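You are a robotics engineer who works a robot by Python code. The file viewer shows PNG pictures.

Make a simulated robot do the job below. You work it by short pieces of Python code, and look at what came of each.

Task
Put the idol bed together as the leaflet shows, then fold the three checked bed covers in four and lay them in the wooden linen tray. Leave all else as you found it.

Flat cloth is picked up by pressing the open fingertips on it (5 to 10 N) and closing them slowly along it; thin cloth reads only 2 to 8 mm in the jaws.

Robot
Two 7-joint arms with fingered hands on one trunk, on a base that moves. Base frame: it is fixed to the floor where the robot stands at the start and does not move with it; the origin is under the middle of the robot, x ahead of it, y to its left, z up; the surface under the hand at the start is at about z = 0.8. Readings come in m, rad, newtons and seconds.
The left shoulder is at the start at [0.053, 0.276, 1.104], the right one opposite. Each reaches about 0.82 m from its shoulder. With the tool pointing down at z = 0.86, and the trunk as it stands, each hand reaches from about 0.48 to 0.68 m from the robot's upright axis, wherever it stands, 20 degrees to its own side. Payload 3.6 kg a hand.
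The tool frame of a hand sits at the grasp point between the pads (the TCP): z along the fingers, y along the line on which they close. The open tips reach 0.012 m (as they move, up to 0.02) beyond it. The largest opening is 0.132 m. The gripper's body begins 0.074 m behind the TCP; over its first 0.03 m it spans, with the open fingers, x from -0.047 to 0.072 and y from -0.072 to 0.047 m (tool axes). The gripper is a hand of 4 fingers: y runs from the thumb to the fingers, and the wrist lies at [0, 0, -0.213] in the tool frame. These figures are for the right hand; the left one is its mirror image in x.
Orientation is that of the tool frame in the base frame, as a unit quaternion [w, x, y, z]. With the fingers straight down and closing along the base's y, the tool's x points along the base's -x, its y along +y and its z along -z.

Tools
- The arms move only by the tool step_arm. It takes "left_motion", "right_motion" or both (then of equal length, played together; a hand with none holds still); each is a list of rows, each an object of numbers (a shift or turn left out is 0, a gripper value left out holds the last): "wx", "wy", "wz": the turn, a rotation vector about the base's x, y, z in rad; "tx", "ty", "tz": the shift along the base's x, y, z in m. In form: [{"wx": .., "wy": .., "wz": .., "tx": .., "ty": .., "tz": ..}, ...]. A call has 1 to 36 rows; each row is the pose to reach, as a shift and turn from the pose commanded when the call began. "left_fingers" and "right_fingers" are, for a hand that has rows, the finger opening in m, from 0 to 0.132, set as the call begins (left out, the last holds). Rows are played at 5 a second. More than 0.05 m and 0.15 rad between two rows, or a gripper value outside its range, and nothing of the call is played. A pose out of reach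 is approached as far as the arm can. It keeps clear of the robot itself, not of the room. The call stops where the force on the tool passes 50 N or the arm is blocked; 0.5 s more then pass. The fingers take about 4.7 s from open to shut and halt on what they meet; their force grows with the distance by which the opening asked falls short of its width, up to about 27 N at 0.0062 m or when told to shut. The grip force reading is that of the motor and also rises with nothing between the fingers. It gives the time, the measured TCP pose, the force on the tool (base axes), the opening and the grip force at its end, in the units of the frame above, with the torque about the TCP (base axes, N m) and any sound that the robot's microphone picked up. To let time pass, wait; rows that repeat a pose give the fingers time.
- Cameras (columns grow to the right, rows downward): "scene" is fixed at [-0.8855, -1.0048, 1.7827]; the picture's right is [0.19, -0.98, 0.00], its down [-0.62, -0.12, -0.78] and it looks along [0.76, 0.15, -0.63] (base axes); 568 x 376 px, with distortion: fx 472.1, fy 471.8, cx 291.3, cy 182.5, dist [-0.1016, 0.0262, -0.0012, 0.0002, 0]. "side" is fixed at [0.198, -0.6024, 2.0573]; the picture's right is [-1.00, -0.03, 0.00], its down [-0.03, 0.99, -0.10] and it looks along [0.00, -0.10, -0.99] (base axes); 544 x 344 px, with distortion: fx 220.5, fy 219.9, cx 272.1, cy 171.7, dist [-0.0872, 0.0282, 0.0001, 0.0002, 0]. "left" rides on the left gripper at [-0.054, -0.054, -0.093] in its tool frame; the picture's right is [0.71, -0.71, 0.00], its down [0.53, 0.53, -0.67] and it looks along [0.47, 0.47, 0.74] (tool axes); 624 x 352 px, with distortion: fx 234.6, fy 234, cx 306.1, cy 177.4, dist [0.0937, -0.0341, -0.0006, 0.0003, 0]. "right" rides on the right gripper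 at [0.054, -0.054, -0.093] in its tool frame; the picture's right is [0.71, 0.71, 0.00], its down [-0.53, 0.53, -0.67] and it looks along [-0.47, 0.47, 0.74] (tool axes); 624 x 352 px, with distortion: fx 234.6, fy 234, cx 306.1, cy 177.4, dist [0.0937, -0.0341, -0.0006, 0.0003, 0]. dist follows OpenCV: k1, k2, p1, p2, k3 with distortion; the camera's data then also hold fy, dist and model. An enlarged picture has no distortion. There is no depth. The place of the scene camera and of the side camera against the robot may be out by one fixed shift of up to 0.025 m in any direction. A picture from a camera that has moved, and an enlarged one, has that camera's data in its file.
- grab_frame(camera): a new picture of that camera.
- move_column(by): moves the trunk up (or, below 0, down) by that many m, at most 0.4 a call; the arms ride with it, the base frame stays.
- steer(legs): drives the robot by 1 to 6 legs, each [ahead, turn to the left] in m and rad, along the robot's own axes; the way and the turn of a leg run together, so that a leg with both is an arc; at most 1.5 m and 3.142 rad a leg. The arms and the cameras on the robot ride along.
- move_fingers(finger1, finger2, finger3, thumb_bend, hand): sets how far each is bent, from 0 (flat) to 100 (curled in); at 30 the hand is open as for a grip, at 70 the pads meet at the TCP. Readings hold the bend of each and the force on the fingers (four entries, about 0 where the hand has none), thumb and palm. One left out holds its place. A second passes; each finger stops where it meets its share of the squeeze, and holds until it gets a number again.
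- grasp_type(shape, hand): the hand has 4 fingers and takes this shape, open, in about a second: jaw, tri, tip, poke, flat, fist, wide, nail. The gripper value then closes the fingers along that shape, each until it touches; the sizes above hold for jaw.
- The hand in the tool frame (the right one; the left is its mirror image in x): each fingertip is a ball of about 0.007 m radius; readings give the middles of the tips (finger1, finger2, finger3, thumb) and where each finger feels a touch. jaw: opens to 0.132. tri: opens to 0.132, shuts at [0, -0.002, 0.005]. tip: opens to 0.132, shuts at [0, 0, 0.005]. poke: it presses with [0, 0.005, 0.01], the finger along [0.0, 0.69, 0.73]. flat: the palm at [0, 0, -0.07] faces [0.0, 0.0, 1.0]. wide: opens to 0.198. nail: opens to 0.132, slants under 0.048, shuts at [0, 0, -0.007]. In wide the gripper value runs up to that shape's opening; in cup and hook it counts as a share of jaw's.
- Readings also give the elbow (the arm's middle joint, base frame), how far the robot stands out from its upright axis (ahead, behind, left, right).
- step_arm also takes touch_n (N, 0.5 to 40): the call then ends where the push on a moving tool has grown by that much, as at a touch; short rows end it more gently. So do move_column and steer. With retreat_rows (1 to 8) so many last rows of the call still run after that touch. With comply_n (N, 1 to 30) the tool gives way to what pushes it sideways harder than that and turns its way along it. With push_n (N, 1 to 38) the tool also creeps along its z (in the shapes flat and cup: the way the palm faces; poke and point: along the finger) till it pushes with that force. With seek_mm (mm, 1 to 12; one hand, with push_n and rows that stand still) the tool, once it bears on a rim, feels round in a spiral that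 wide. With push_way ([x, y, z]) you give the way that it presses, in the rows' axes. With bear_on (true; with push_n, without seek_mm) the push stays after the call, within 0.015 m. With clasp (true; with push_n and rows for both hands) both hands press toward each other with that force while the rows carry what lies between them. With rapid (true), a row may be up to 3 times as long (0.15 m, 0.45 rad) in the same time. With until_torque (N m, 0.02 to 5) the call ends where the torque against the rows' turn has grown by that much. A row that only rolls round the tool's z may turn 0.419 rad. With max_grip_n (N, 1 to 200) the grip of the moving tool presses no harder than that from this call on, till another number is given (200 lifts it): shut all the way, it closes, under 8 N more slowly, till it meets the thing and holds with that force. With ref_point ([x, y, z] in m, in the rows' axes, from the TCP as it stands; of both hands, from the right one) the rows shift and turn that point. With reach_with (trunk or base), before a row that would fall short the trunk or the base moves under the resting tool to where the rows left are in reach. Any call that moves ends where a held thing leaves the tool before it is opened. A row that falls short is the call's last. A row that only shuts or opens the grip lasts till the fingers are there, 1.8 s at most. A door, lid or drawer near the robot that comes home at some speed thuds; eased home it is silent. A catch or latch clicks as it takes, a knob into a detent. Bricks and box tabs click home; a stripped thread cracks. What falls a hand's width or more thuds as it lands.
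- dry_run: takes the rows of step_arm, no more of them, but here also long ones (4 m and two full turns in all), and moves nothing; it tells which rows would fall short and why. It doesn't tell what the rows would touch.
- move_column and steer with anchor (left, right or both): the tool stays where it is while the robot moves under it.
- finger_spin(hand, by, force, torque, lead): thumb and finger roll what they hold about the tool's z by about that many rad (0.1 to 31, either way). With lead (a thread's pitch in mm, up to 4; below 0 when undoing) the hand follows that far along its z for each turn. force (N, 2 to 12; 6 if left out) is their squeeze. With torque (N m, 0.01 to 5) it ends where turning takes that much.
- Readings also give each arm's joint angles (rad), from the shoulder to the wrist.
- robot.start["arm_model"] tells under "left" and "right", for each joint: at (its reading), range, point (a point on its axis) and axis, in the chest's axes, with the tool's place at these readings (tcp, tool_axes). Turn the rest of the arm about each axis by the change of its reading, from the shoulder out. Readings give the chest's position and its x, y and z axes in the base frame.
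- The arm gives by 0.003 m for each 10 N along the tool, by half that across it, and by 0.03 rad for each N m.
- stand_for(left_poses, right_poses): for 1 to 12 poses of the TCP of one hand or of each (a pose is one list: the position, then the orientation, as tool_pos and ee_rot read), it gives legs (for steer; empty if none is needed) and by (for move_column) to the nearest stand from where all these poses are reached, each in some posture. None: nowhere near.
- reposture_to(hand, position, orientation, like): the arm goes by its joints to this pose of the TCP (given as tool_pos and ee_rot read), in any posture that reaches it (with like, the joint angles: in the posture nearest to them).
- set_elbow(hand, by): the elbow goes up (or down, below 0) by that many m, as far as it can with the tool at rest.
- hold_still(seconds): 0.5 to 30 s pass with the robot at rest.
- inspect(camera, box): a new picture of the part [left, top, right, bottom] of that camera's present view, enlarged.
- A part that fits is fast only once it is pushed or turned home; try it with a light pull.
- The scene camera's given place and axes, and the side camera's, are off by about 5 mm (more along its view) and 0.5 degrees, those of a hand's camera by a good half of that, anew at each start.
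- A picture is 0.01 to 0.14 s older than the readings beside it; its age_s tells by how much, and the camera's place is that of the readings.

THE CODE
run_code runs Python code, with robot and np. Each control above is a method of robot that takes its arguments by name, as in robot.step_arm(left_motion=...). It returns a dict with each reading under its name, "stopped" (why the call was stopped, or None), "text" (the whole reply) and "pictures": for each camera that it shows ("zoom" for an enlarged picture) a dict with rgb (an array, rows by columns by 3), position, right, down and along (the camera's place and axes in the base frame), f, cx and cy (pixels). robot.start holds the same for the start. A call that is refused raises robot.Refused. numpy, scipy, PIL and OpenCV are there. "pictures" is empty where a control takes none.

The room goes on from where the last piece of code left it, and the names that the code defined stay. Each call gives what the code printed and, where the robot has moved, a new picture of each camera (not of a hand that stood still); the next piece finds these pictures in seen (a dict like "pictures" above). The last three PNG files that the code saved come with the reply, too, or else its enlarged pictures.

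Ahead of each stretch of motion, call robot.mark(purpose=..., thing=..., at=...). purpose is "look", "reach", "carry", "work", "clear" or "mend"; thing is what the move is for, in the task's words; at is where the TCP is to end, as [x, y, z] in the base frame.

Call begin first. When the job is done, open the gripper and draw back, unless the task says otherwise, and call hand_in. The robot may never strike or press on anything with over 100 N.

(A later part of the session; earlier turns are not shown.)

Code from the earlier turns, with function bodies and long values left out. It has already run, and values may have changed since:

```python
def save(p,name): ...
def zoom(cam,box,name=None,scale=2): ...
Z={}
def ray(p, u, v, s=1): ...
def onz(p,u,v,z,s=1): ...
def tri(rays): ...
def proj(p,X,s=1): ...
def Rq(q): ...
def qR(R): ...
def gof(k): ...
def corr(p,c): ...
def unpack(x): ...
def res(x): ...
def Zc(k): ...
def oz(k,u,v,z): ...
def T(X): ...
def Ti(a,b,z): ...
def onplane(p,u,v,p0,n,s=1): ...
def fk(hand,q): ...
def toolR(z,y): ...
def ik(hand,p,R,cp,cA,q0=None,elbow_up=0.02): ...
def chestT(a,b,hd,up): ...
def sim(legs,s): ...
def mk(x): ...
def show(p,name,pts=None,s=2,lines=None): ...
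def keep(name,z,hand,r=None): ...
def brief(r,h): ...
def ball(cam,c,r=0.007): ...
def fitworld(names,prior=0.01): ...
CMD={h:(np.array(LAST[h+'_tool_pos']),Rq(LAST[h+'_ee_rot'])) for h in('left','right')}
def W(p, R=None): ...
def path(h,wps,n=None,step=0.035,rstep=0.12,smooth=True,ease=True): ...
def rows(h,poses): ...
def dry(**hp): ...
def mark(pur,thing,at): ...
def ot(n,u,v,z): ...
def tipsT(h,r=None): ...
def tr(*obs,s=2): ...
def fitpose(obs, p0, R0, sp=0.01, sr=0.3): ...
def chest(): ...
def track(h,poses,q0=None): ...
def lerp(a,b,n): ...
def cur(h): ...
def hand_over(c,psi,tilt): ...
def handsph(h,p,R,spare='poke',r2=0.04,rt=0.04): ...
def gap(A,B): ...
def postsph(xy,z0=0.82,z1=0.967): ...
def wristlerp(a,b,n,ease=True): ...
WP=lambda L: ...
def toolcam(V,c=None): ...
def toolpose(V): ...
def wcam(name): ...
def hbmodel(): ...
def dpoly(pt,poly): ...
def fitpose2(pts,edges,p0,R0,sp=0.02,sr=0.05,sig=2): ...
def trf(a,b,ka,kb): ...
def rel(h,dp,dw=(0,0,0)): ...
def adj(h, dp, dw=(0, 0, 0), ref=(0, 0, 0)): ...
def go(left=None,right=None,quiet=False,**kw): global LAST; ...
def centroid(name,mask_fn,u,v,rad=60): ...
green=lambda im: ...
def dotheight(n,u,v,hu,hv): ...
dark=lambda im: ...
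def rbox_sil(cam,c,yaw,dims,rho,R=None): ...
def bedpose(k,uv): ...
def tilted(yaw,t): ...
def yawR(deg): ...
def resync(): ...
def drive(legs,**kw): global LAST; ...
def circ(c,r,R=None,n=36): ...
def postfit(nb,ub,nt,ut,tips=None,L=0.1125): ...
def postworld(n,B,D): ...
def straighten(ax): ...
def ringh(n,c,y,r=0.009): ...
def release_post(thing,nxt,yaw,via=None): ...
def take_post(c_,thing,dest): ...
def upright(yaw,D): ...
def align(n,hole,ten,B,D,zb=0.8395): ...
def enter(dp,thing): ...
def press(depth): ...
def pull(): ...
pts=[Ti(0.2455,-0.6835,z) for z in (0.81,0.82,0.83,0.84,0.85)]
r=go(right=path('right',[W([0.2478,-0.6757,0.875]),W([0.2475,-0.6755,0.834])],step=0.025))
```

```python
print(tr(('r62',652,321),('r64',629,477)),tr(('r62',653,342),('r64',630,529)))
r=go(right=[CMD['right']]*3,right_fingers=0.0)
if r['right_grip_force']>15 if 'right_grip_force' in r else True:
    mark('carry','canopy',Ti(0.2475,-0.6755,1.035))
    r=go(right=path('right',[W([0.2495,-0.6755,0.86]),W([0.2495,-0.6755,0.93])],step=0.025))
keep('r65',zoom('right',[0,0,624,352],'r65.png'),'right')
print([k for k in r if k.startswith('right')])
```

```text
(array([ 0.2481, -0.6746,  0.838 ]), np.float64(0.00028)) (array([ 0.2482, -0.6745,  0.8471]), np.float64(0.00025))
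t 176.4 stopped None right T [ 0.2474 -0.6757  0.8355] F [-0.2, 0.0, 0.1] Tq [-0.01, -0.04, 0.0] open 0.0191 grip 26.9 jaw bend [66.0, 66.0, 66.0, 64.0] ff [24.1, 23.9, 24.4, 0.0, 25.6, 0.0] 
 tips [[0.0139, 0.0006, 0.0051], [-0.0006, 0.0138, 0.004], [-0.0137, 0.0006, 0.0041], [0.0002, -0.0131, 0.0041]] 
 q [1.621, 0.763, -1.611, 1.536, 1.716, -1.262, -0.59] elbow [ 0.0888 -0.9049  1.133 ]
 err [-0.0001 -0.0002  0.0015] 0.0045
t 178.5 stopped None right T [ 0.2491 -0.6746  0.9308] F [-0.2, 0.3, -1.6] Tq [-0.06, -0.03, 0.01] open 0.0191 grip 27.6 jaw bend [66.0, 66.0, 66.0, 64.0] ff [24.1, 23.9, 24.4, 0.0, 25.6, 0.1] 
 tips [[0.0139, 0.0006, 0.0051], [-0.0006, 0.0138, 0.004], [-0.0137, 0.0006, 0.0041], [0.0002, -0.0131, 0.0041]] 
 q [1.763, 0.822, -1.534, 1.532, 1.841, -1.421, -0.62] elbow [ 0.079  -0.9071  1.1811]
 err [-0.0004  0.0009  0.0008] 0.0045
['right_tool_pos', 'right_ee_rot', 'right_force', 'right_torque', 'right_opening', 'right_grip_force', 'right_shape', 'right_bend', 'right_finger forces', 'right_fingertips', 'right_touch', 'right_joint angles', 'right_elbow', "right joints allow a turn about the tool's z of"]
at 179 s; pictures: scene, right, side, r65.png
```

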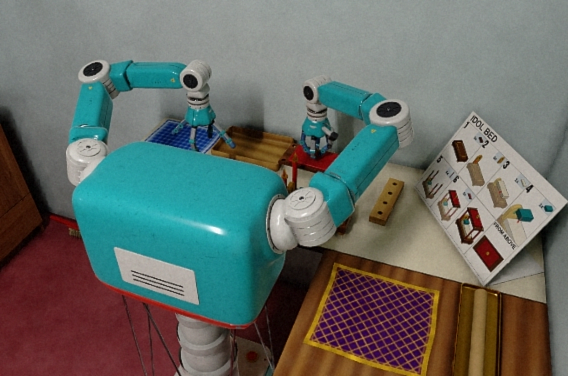

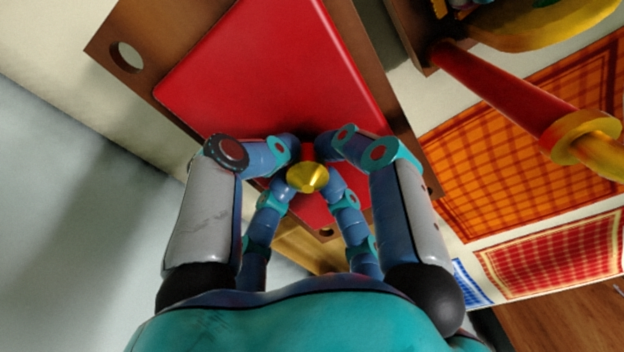

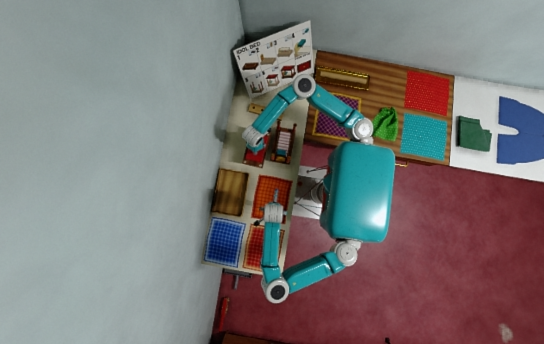

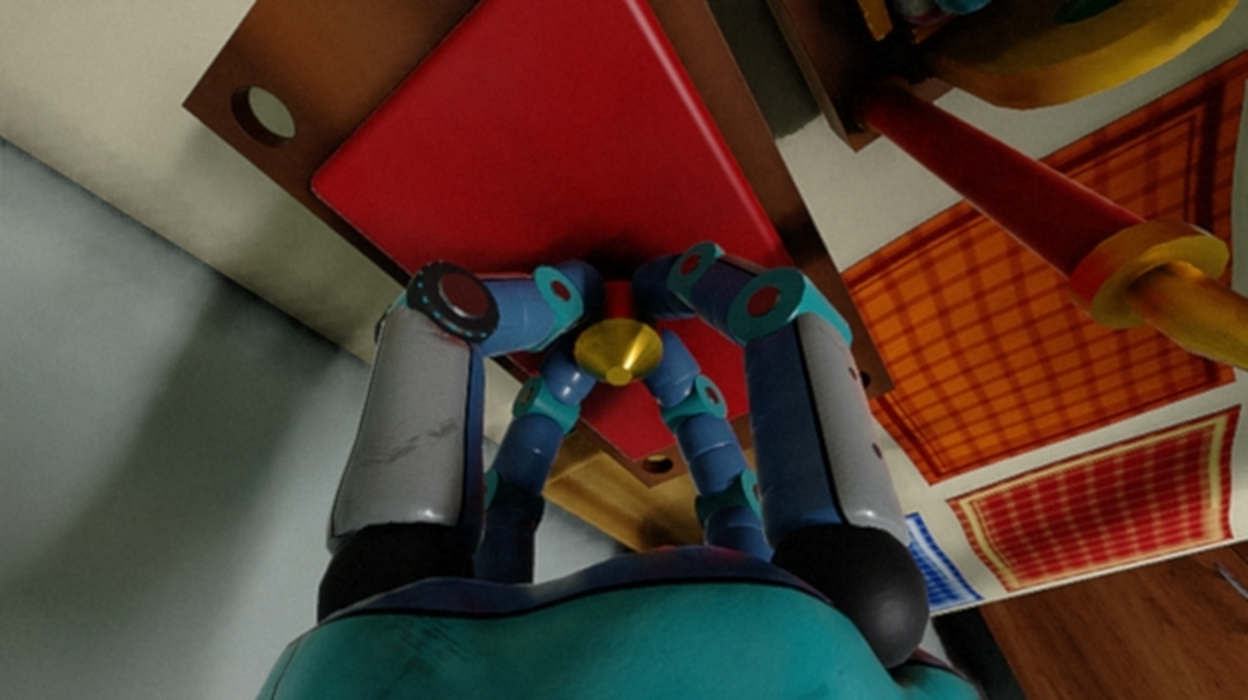

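```python
zz=0.9308-0.0295
f=ot('r65',263,116,zz);h=ot('r65',657,463,zz);print(f,h,np.linalg.norm(f-h),np.degrees(np.arctan2(f[0]-h[0],h[1]-f[1])))
mark('carry','canopy',Ti(0.115,-0.7277,0.995))
p=path('right',[W([0.2495,-0.6755,1.0]),W([0.238,-0.68,1.037]),W([0.15,-0.714,1.04],yawR(98.2)),W([0.115,-0.7277,1.036]),W([0.115,-0.7277,1.027])],step=0.025)
for q,_ in p: print(T(q))
r=go(right=p)
Z['t66']=zoom('side',[245,115,315,172],'t66.png')
keep('r66',zoom('right',[0,0,624,352],'r66.png'),'right')
keep('l66',zoom('left',[424,240,624,352],'l66.png'),'left')
```

```text
[ 0.2853 -0.764   0.9013] [ 0.2985 -0.5904  0.9013] 0.17412161029687298 -4.344657882105712
[ 0.2495 -0.6755  0.9483]
[ 0.2495 -0.6755  0.9671]
[ 0.2495 -0.6755  0.9869]
[ 0.2488 -0.6758  1.0091]
[ 0.2413 -0.6787  1.034 ]
[ 0.2287 -0.6836  1.038 ]
[ 0.2076 -0.6917  1.0391]
[ 0.1828 -0.7013  1.0397]
[ 0.1596 -0.7103  1.04  ]
[ 0.1386 -0.7185  1.0397]
[ 0.1184 -0.7264  1.0377]
[ 0.115  -0.7277  1.027 ]
t 181.4 stopped None right T [ 0.1142 -0.7275  1.0282] F [-0.1, 0.0, -1.5] Tq [-0.02, -0.01, 0.01] open 0.0191 grip 27.1 jaw bend [66.0, 66.0, 66.0, 64.0] ff [24.1, 24.2, 24.2, 0.0, 25.8, 0.0] 
 tips [[0.0139, 0.0006, 0.0051], [-0.0006, 0.0138, 0.004], [-0.0137, 0.0006, 0.0041], [0.0002, -0.0131, 0.0041]] 
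 q [1.922, 1.213, -1.405, 2.084, 2.028, -1.532, -0.445] elbow [ 0.0005 -0.995   1.24  ]
 err [-0.0008  0.0002  0.0012] 0.0059
at 181 s; pictures: scene, right, side, t66.png, r66.png, l66.png
```

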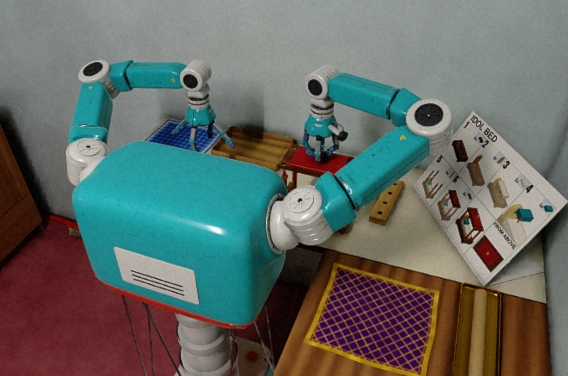

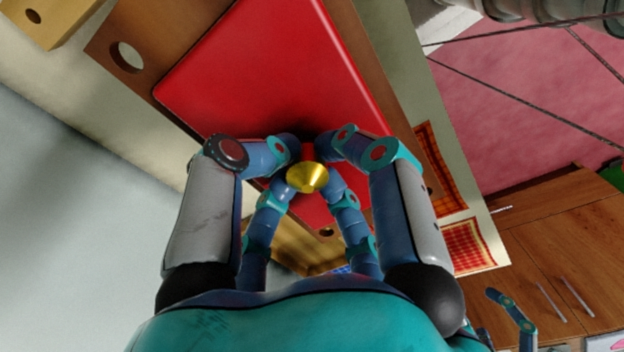

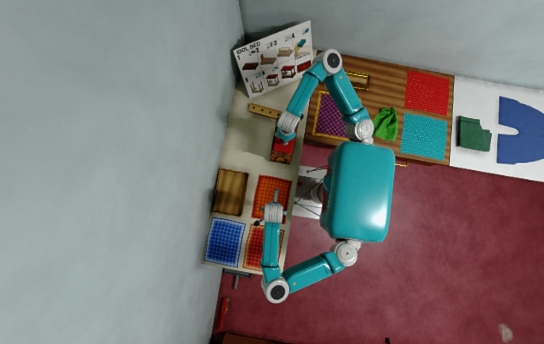

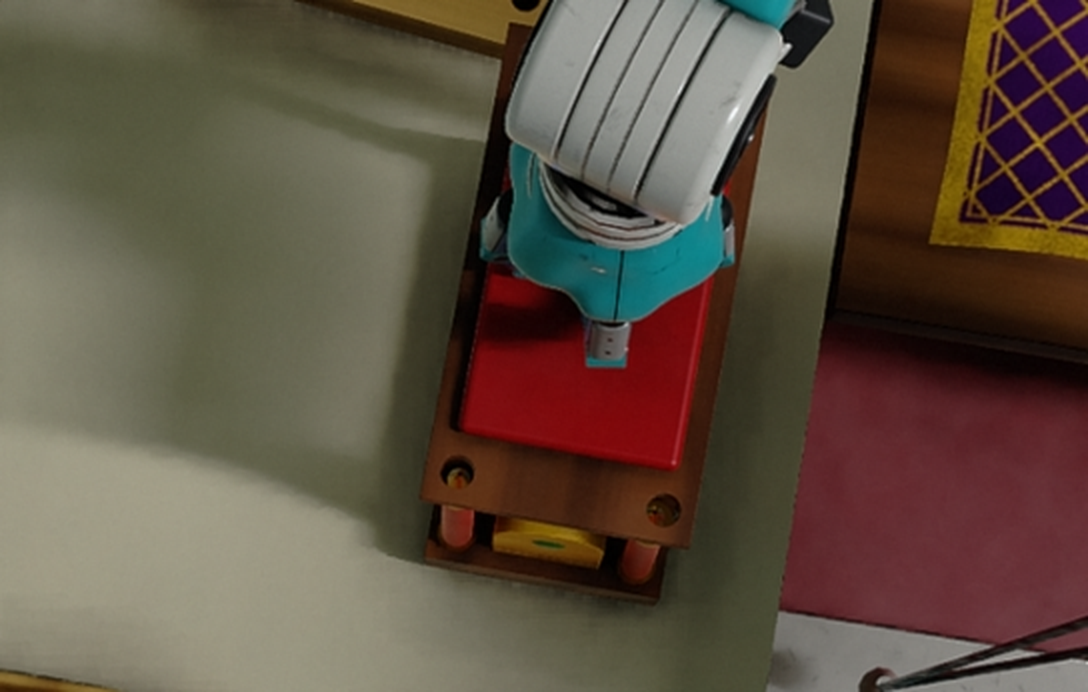

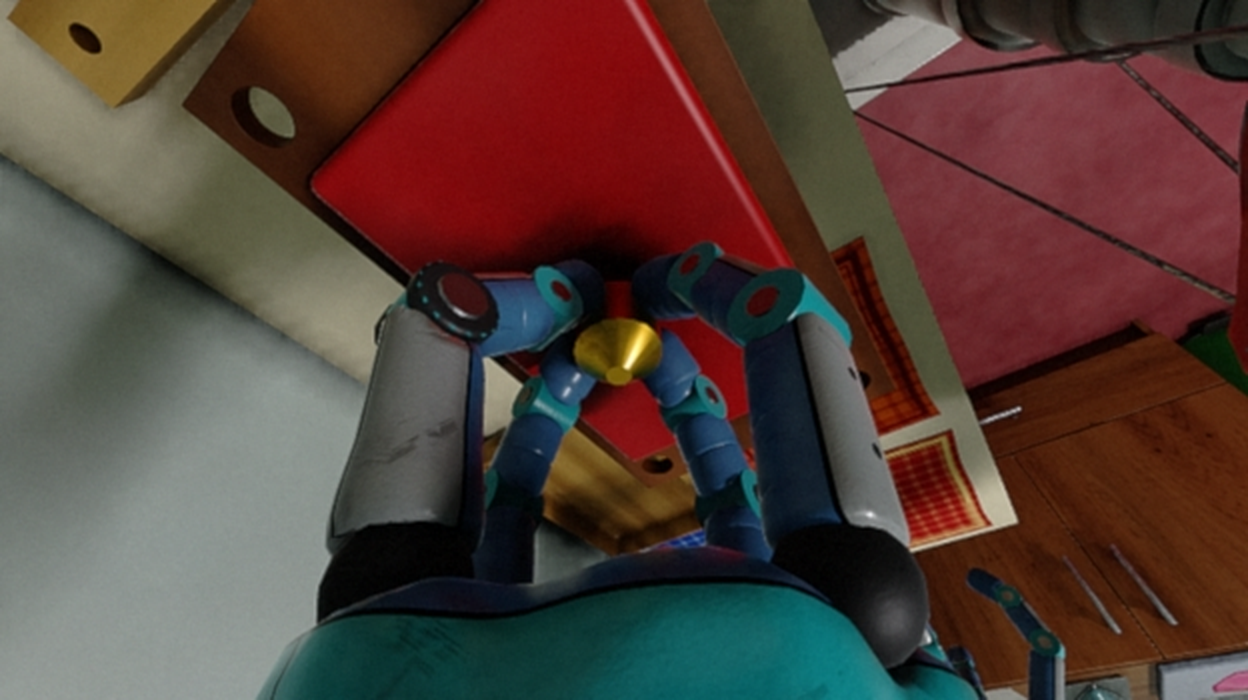

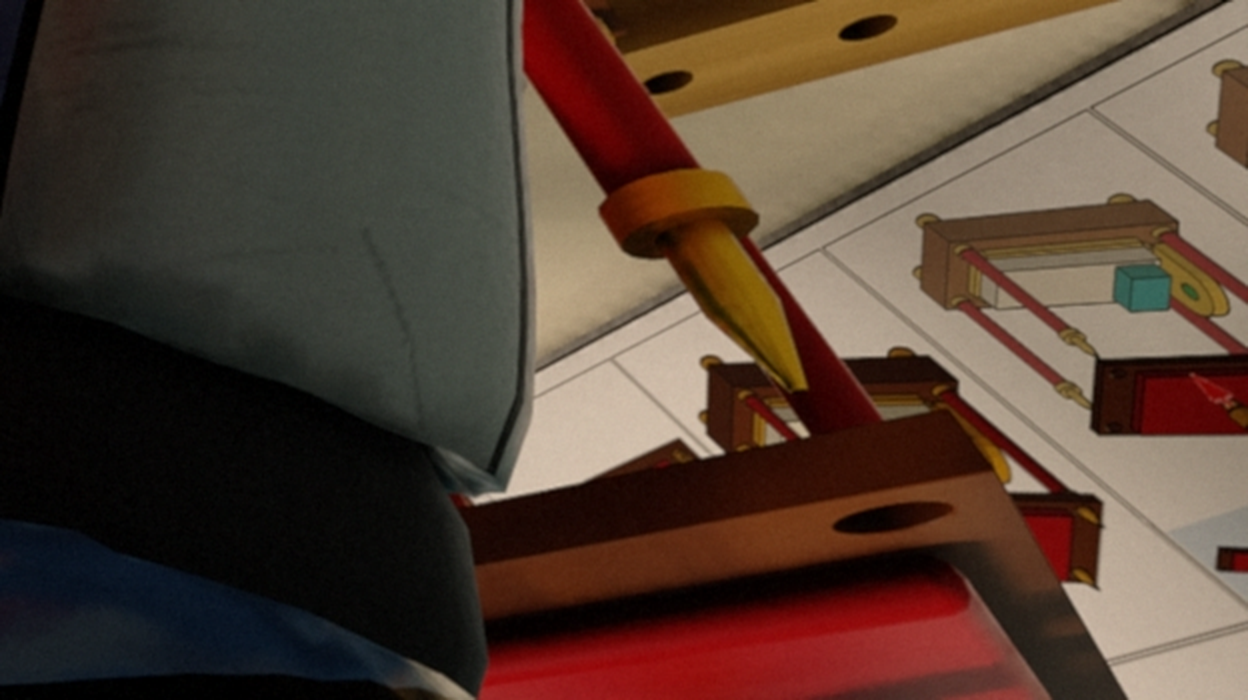

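```python
r=go(right=[adj('right',[0.0003,0,-0.004*k]) for k in range(1,11)],touch_n=5)
keep('r67',zoom('right',[70,10,190,90],'r67.png'),'right')
keep('l67',zoom('left',[484,240,624,319],'l67.png'),'left')
```

```text
t 183.5 stopped stopped in row 8 (right hand): the force on the tool changed by as much as was asked; the commanded pose now lies on the row's line, as far along as the tool got right T [ 0.1151 -0.727   1.0034] F [-0.4, 0.4, -1.4] Tq [-0.01, 0.01, 0.03] open 0.0193 grip 27.1 jaw bend [66.0, 67.0, 66.0, 64.0] ff [25.3, 26.5, 24.4, 0.0, 26.3, 0.0] 
 tips [[0.0139, 0.0006, 0.0051], [-0.0006, 0.0138, 0.004], [-0.0137, 0.0006, 0.0041], [0.0002, -0.0131, 0.0041]] 
 q [1.871, 1.204, -1.419, 2.114, 1.974, -1.491, -0.429] elbow [ 0.0068 -0.9959  1.229 ]
 err [-0.0002  0.0007  0.0164] 0.0071
["stopped in row 8 (right hand): the force on the tool changed by as much as was asked; the commanded pose now lies on the row's line, as far along as the tool got"]
at 184 s; pictures: scene, right, side, r67.png, l67.png
```

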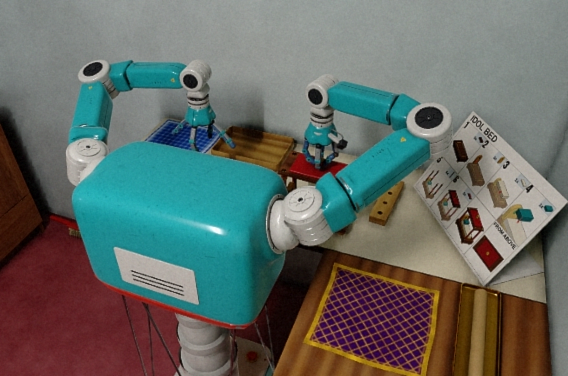

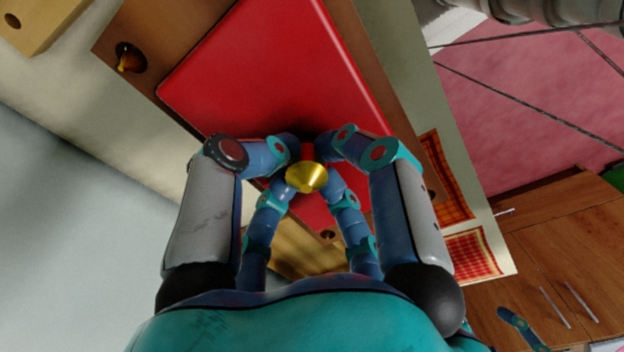

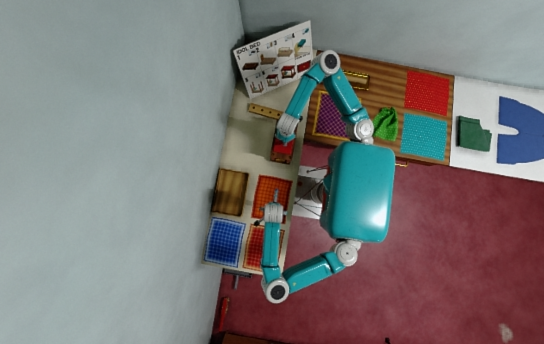

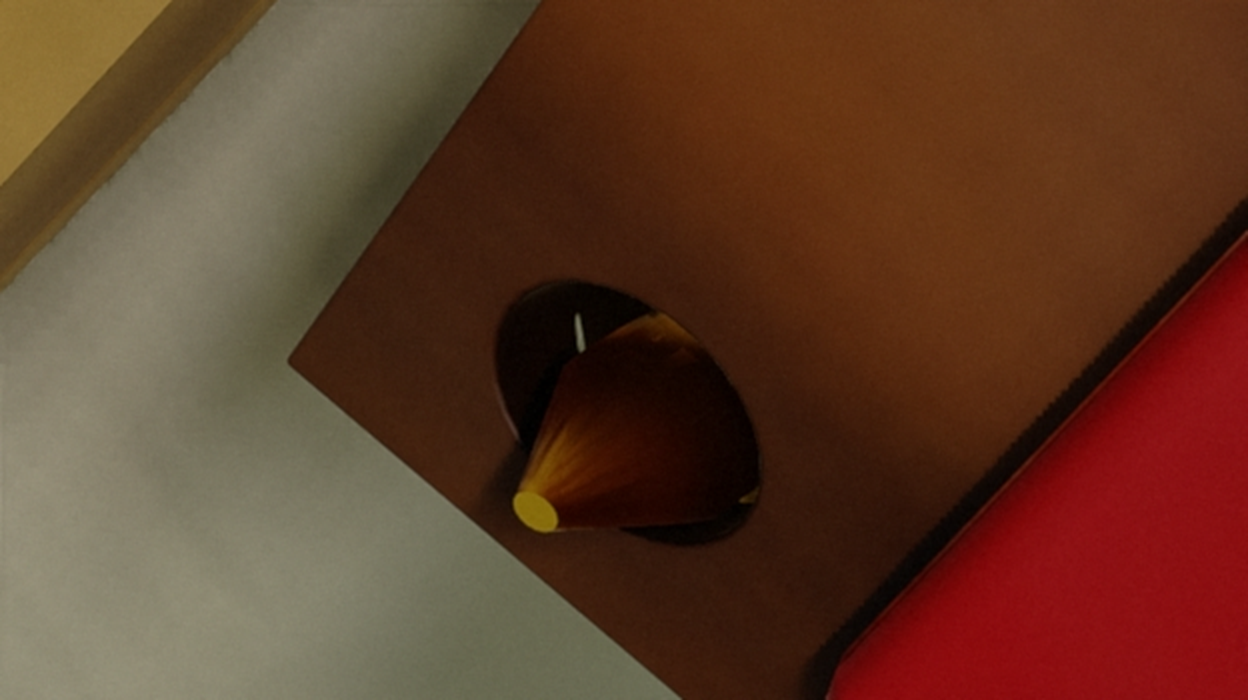

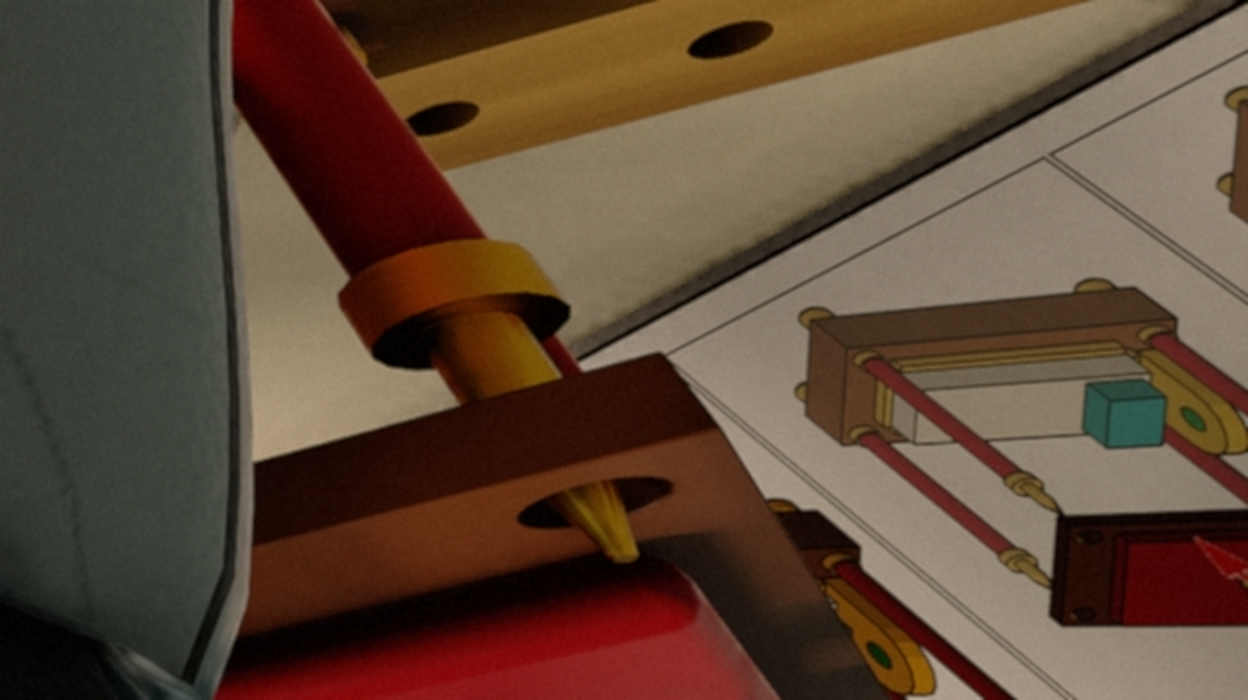

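```python
mark('work','canopy onto the post collars',CMD['right'][0]+[0,0,-0.012])
r=go(right=[adj('right',[0,0,-0.0025*k]) for k in range(1,9)],touch_n=15)
keep('r68',zoom('right',[0,0,624,352],'r68.png'),'right')
keep('l68',zoom('left',[484,240,624,319],'l68.png'),'left')
```

```text
t 185.7 stopped stopped in row 8 (right hand): the force on the tool changed by as much as was asked; the commanded pose now lies on the row's line, as far along as the tool got right T [ 0.1154 -0.7265  0.9945] F [0.0, 0.1, 1.0] Tq [-0.09, -0.01, 0.03] open 0.0196 grip 27.4 jaw bend [66.0, 67.0, 66.0, 64.0] ff [26.3, 25.8, 25.7, 0.0, 27.4, 0.1] 
 tips [[0.0139, 0.0006, 0.0051], [-0.0006, 0.0138, 0.004], [-0.0137, 0.0006, 0.0041], [0.0002, -0.0131, 0.0041]] 
 q [1.852, 1.197, -1.422, 2.128, 1.944, -1.478, -0.417] elbow [ 0.0085 -0.9959  1.224 ]
 err [0.0003 0.0006 0.0111] 0.006
["stopped in row 8 (right hand): the force on the tool changed by as much as was asked; the commanded pose now lies on the row's line, as far along as the tool got"]
at 186 s; pictures: scene, right, side, r68.png, l68.png
```

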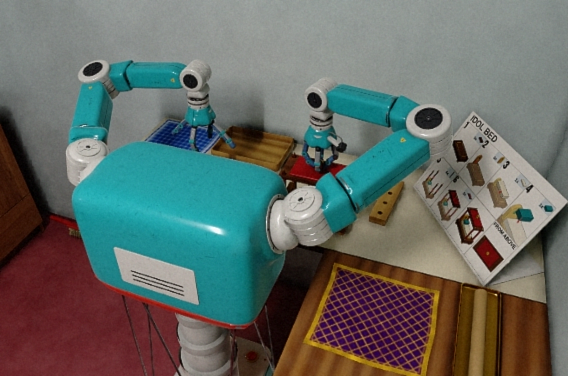

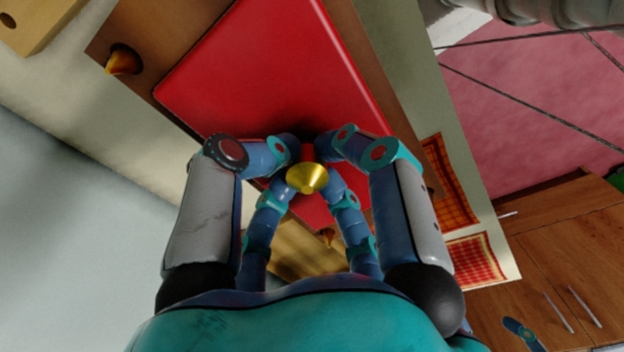

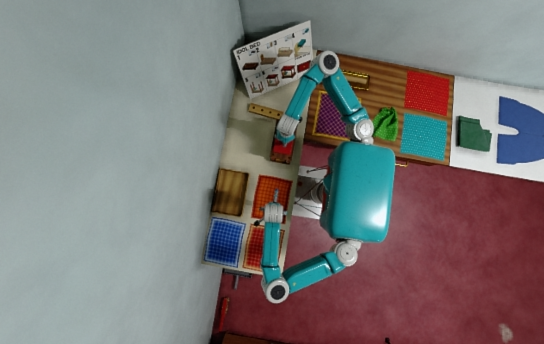

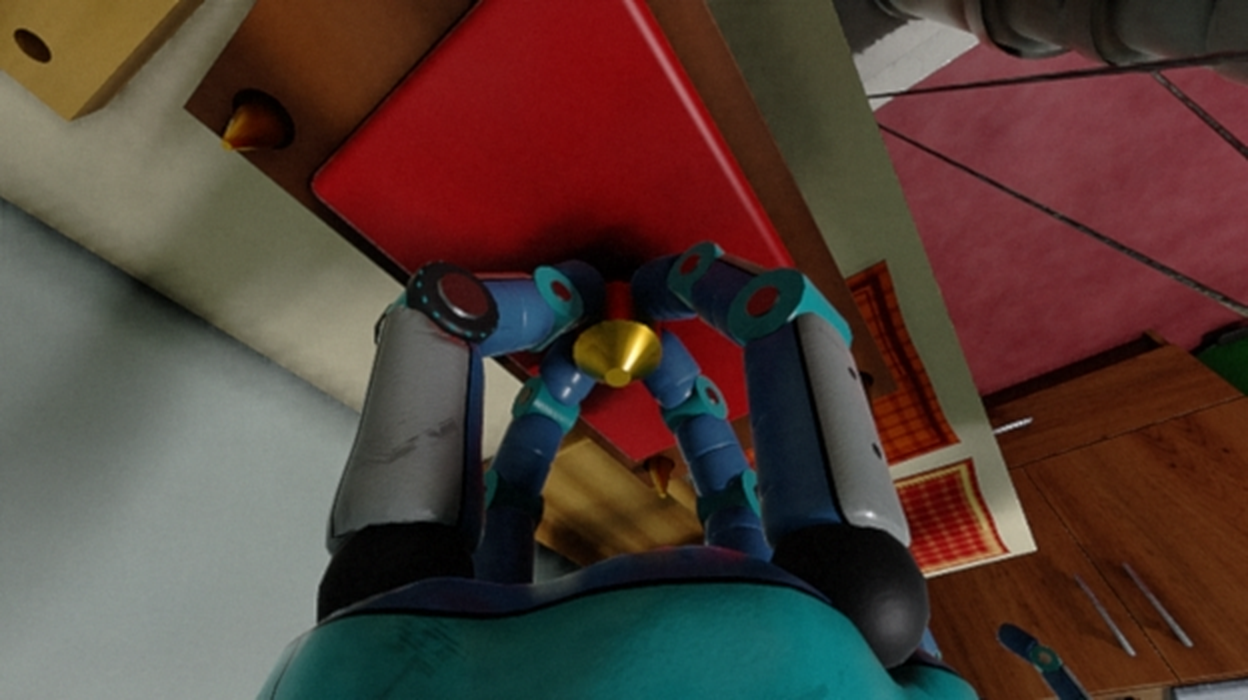

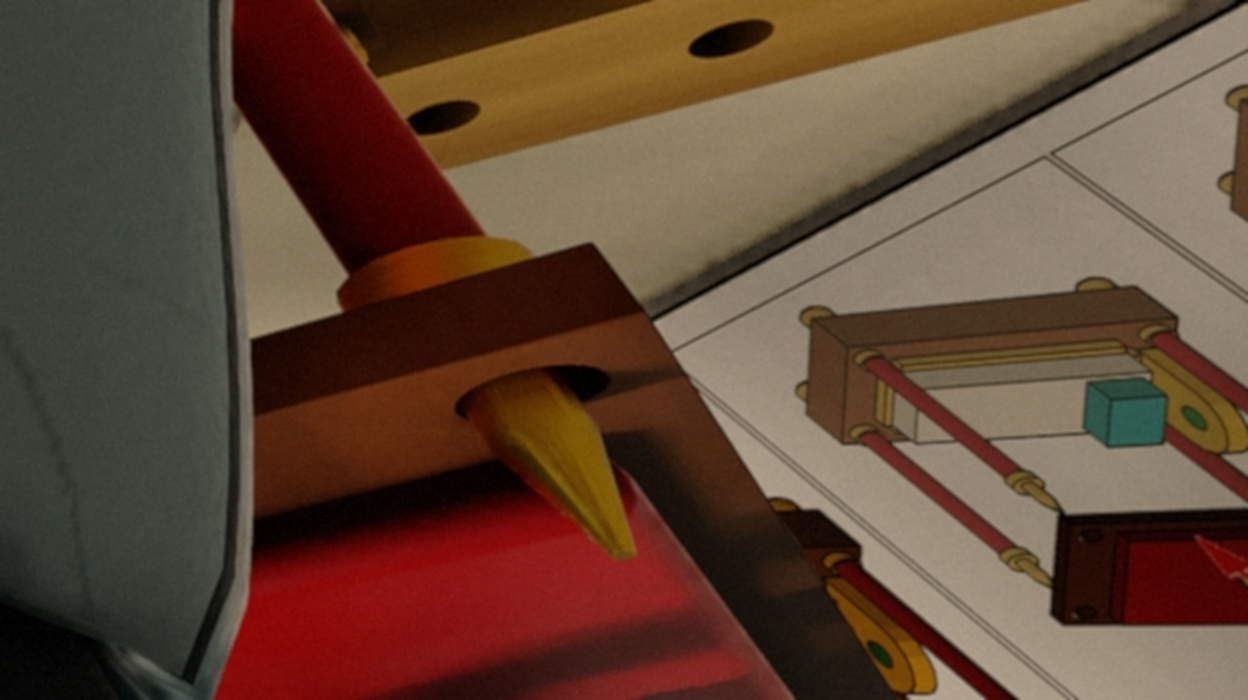

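```python
zoom('scene',[415,110,565,285],'leaf.png')
zoom('scene',[270,135,360,200],'s68.png')
keep('l69',zoom('left',[520,280,624,340],'l69.png'),'left')
```

```text
at 186 s; pictures: leaf.png, s68.png, l69.png
```

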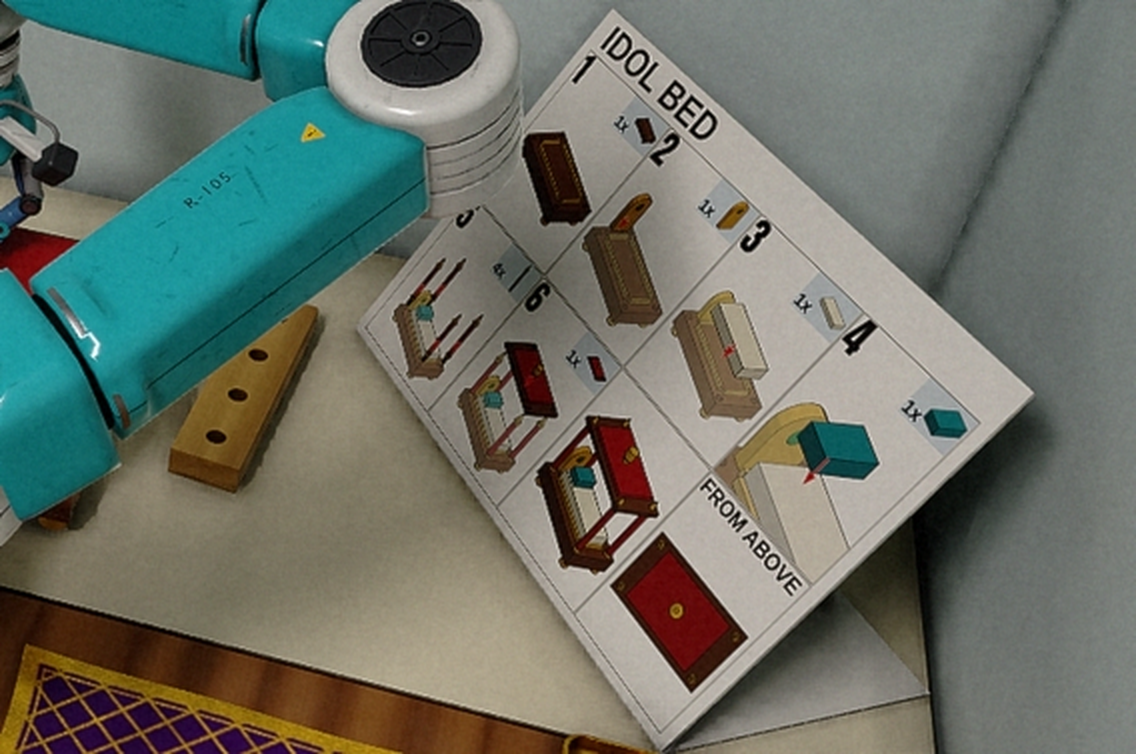

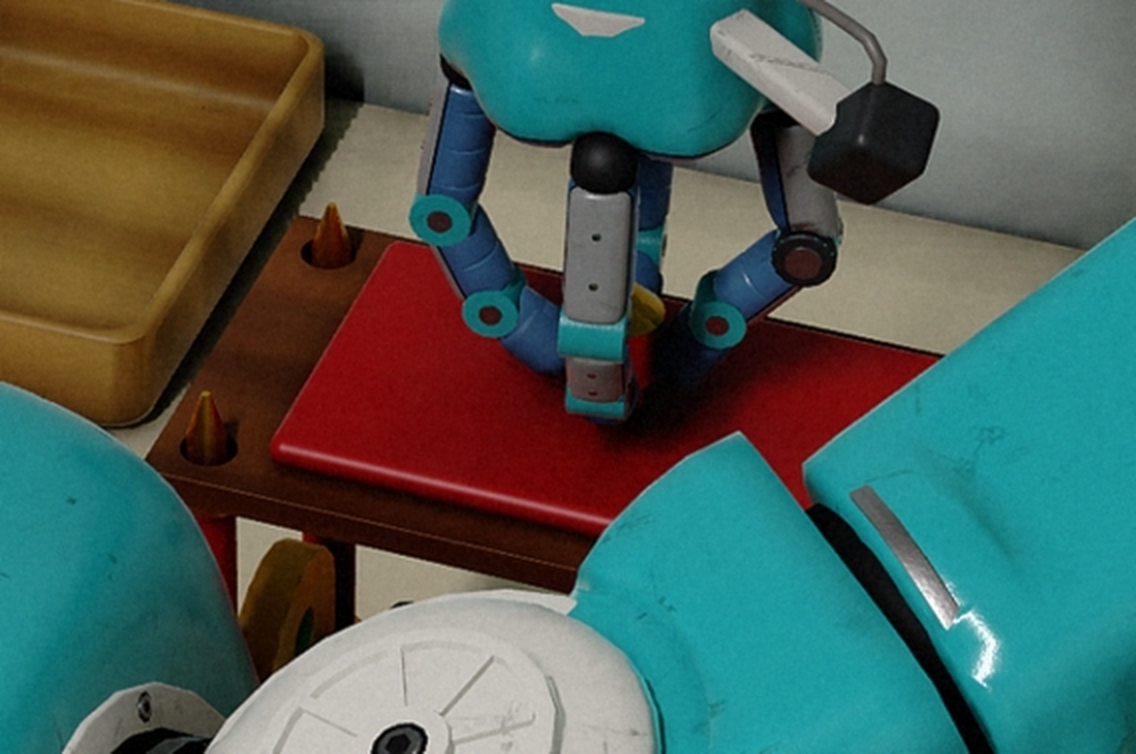

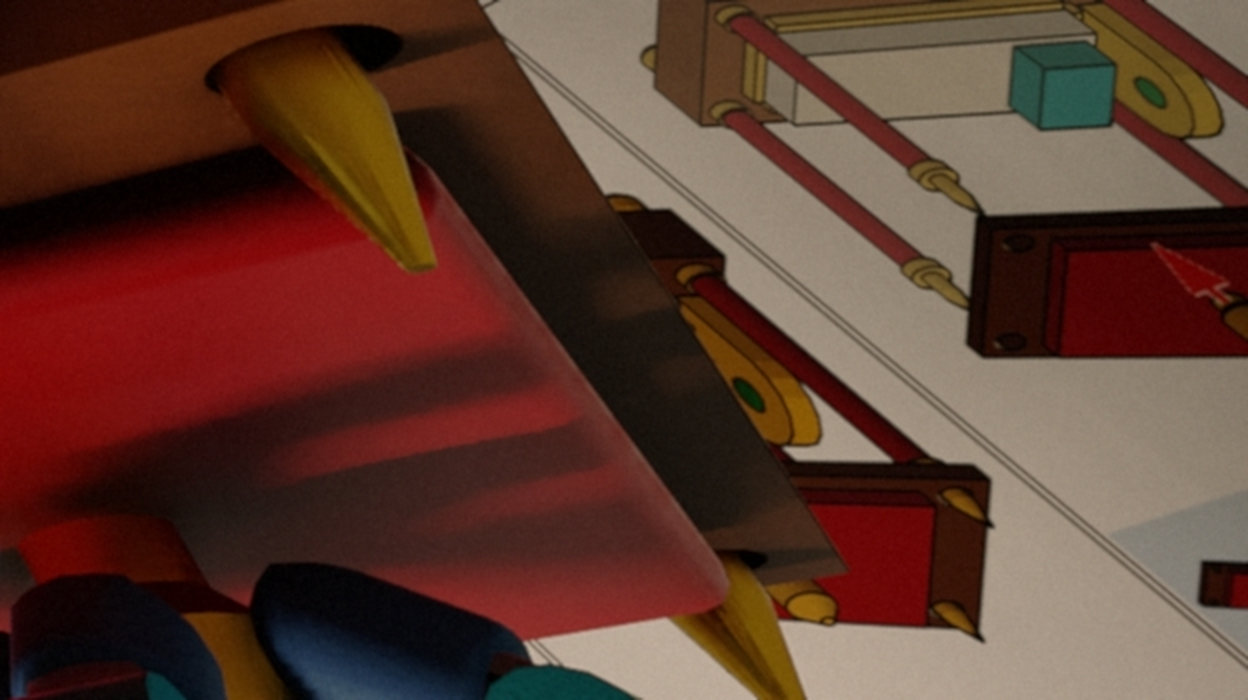

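```python
r=press(0.012)
keep('l70',zoom('left',[484,240,624,319],'l70.png'),'left')
r=pull()
keep('l71',zoom('left',[484,240,624,319],'l71.png'),'left')
```

```text
t 186.8 stopped None right T [ 0.1152 -0.7262  0.9932] F [-0.5, -2.3, 25.2] Tq [-0.13, -0.02, 0.02] open 0.02 grip 27.2 jaw bend [66.0, 67.0, 66.0, 64.0] ff [29.0, 27.7, 28.1, 0.1, 30.9, 0.0] 
 tips [[0.0143, 0.0, 0.0036], [0.0009, 0.014, 0.0025], [-0.0137, 0.0006, 0.0041], [0.0002, -0.0131, 0.0041]] 
 q [1.845, 1.196, -1.421, 2.126, 1.939, -1.477, -0.417] elbow [ 0.0096 -0.9968  1.2229]
 err [-0.0002  0.0003  0.0107] 0.0084
t 188.2 stopped None right T [ 0.1145 -0.7271  0.9953] F [-0.1, 0.9, -3.0] Tq [-0.12, -0.02, 0.01] open 0.02 grip 27.4 jaw bend [66.0, 67.0, 66.0, 64.0] ff [26.6, 25.8, 26.5, 0.0, 27.0, 0.1] 
 tips [[0.0143, -0.0003, 0.0056], [0.0003, 0.0139, 0.0035], [-0.0137, 0.0006, 0.0041], [0.0002, -0.0131, 0.0041]] 
 q [1.848, 1.196, -1.415, 2.122, 1.951, -1.489, -0.419] elbow [ 0.0095 -0.9957  1.2241]
 err [-0.0009 -0.0006 -0.0014] 0.0028
at 188 s; pictures: scene, side, l70.png, l71.png
```

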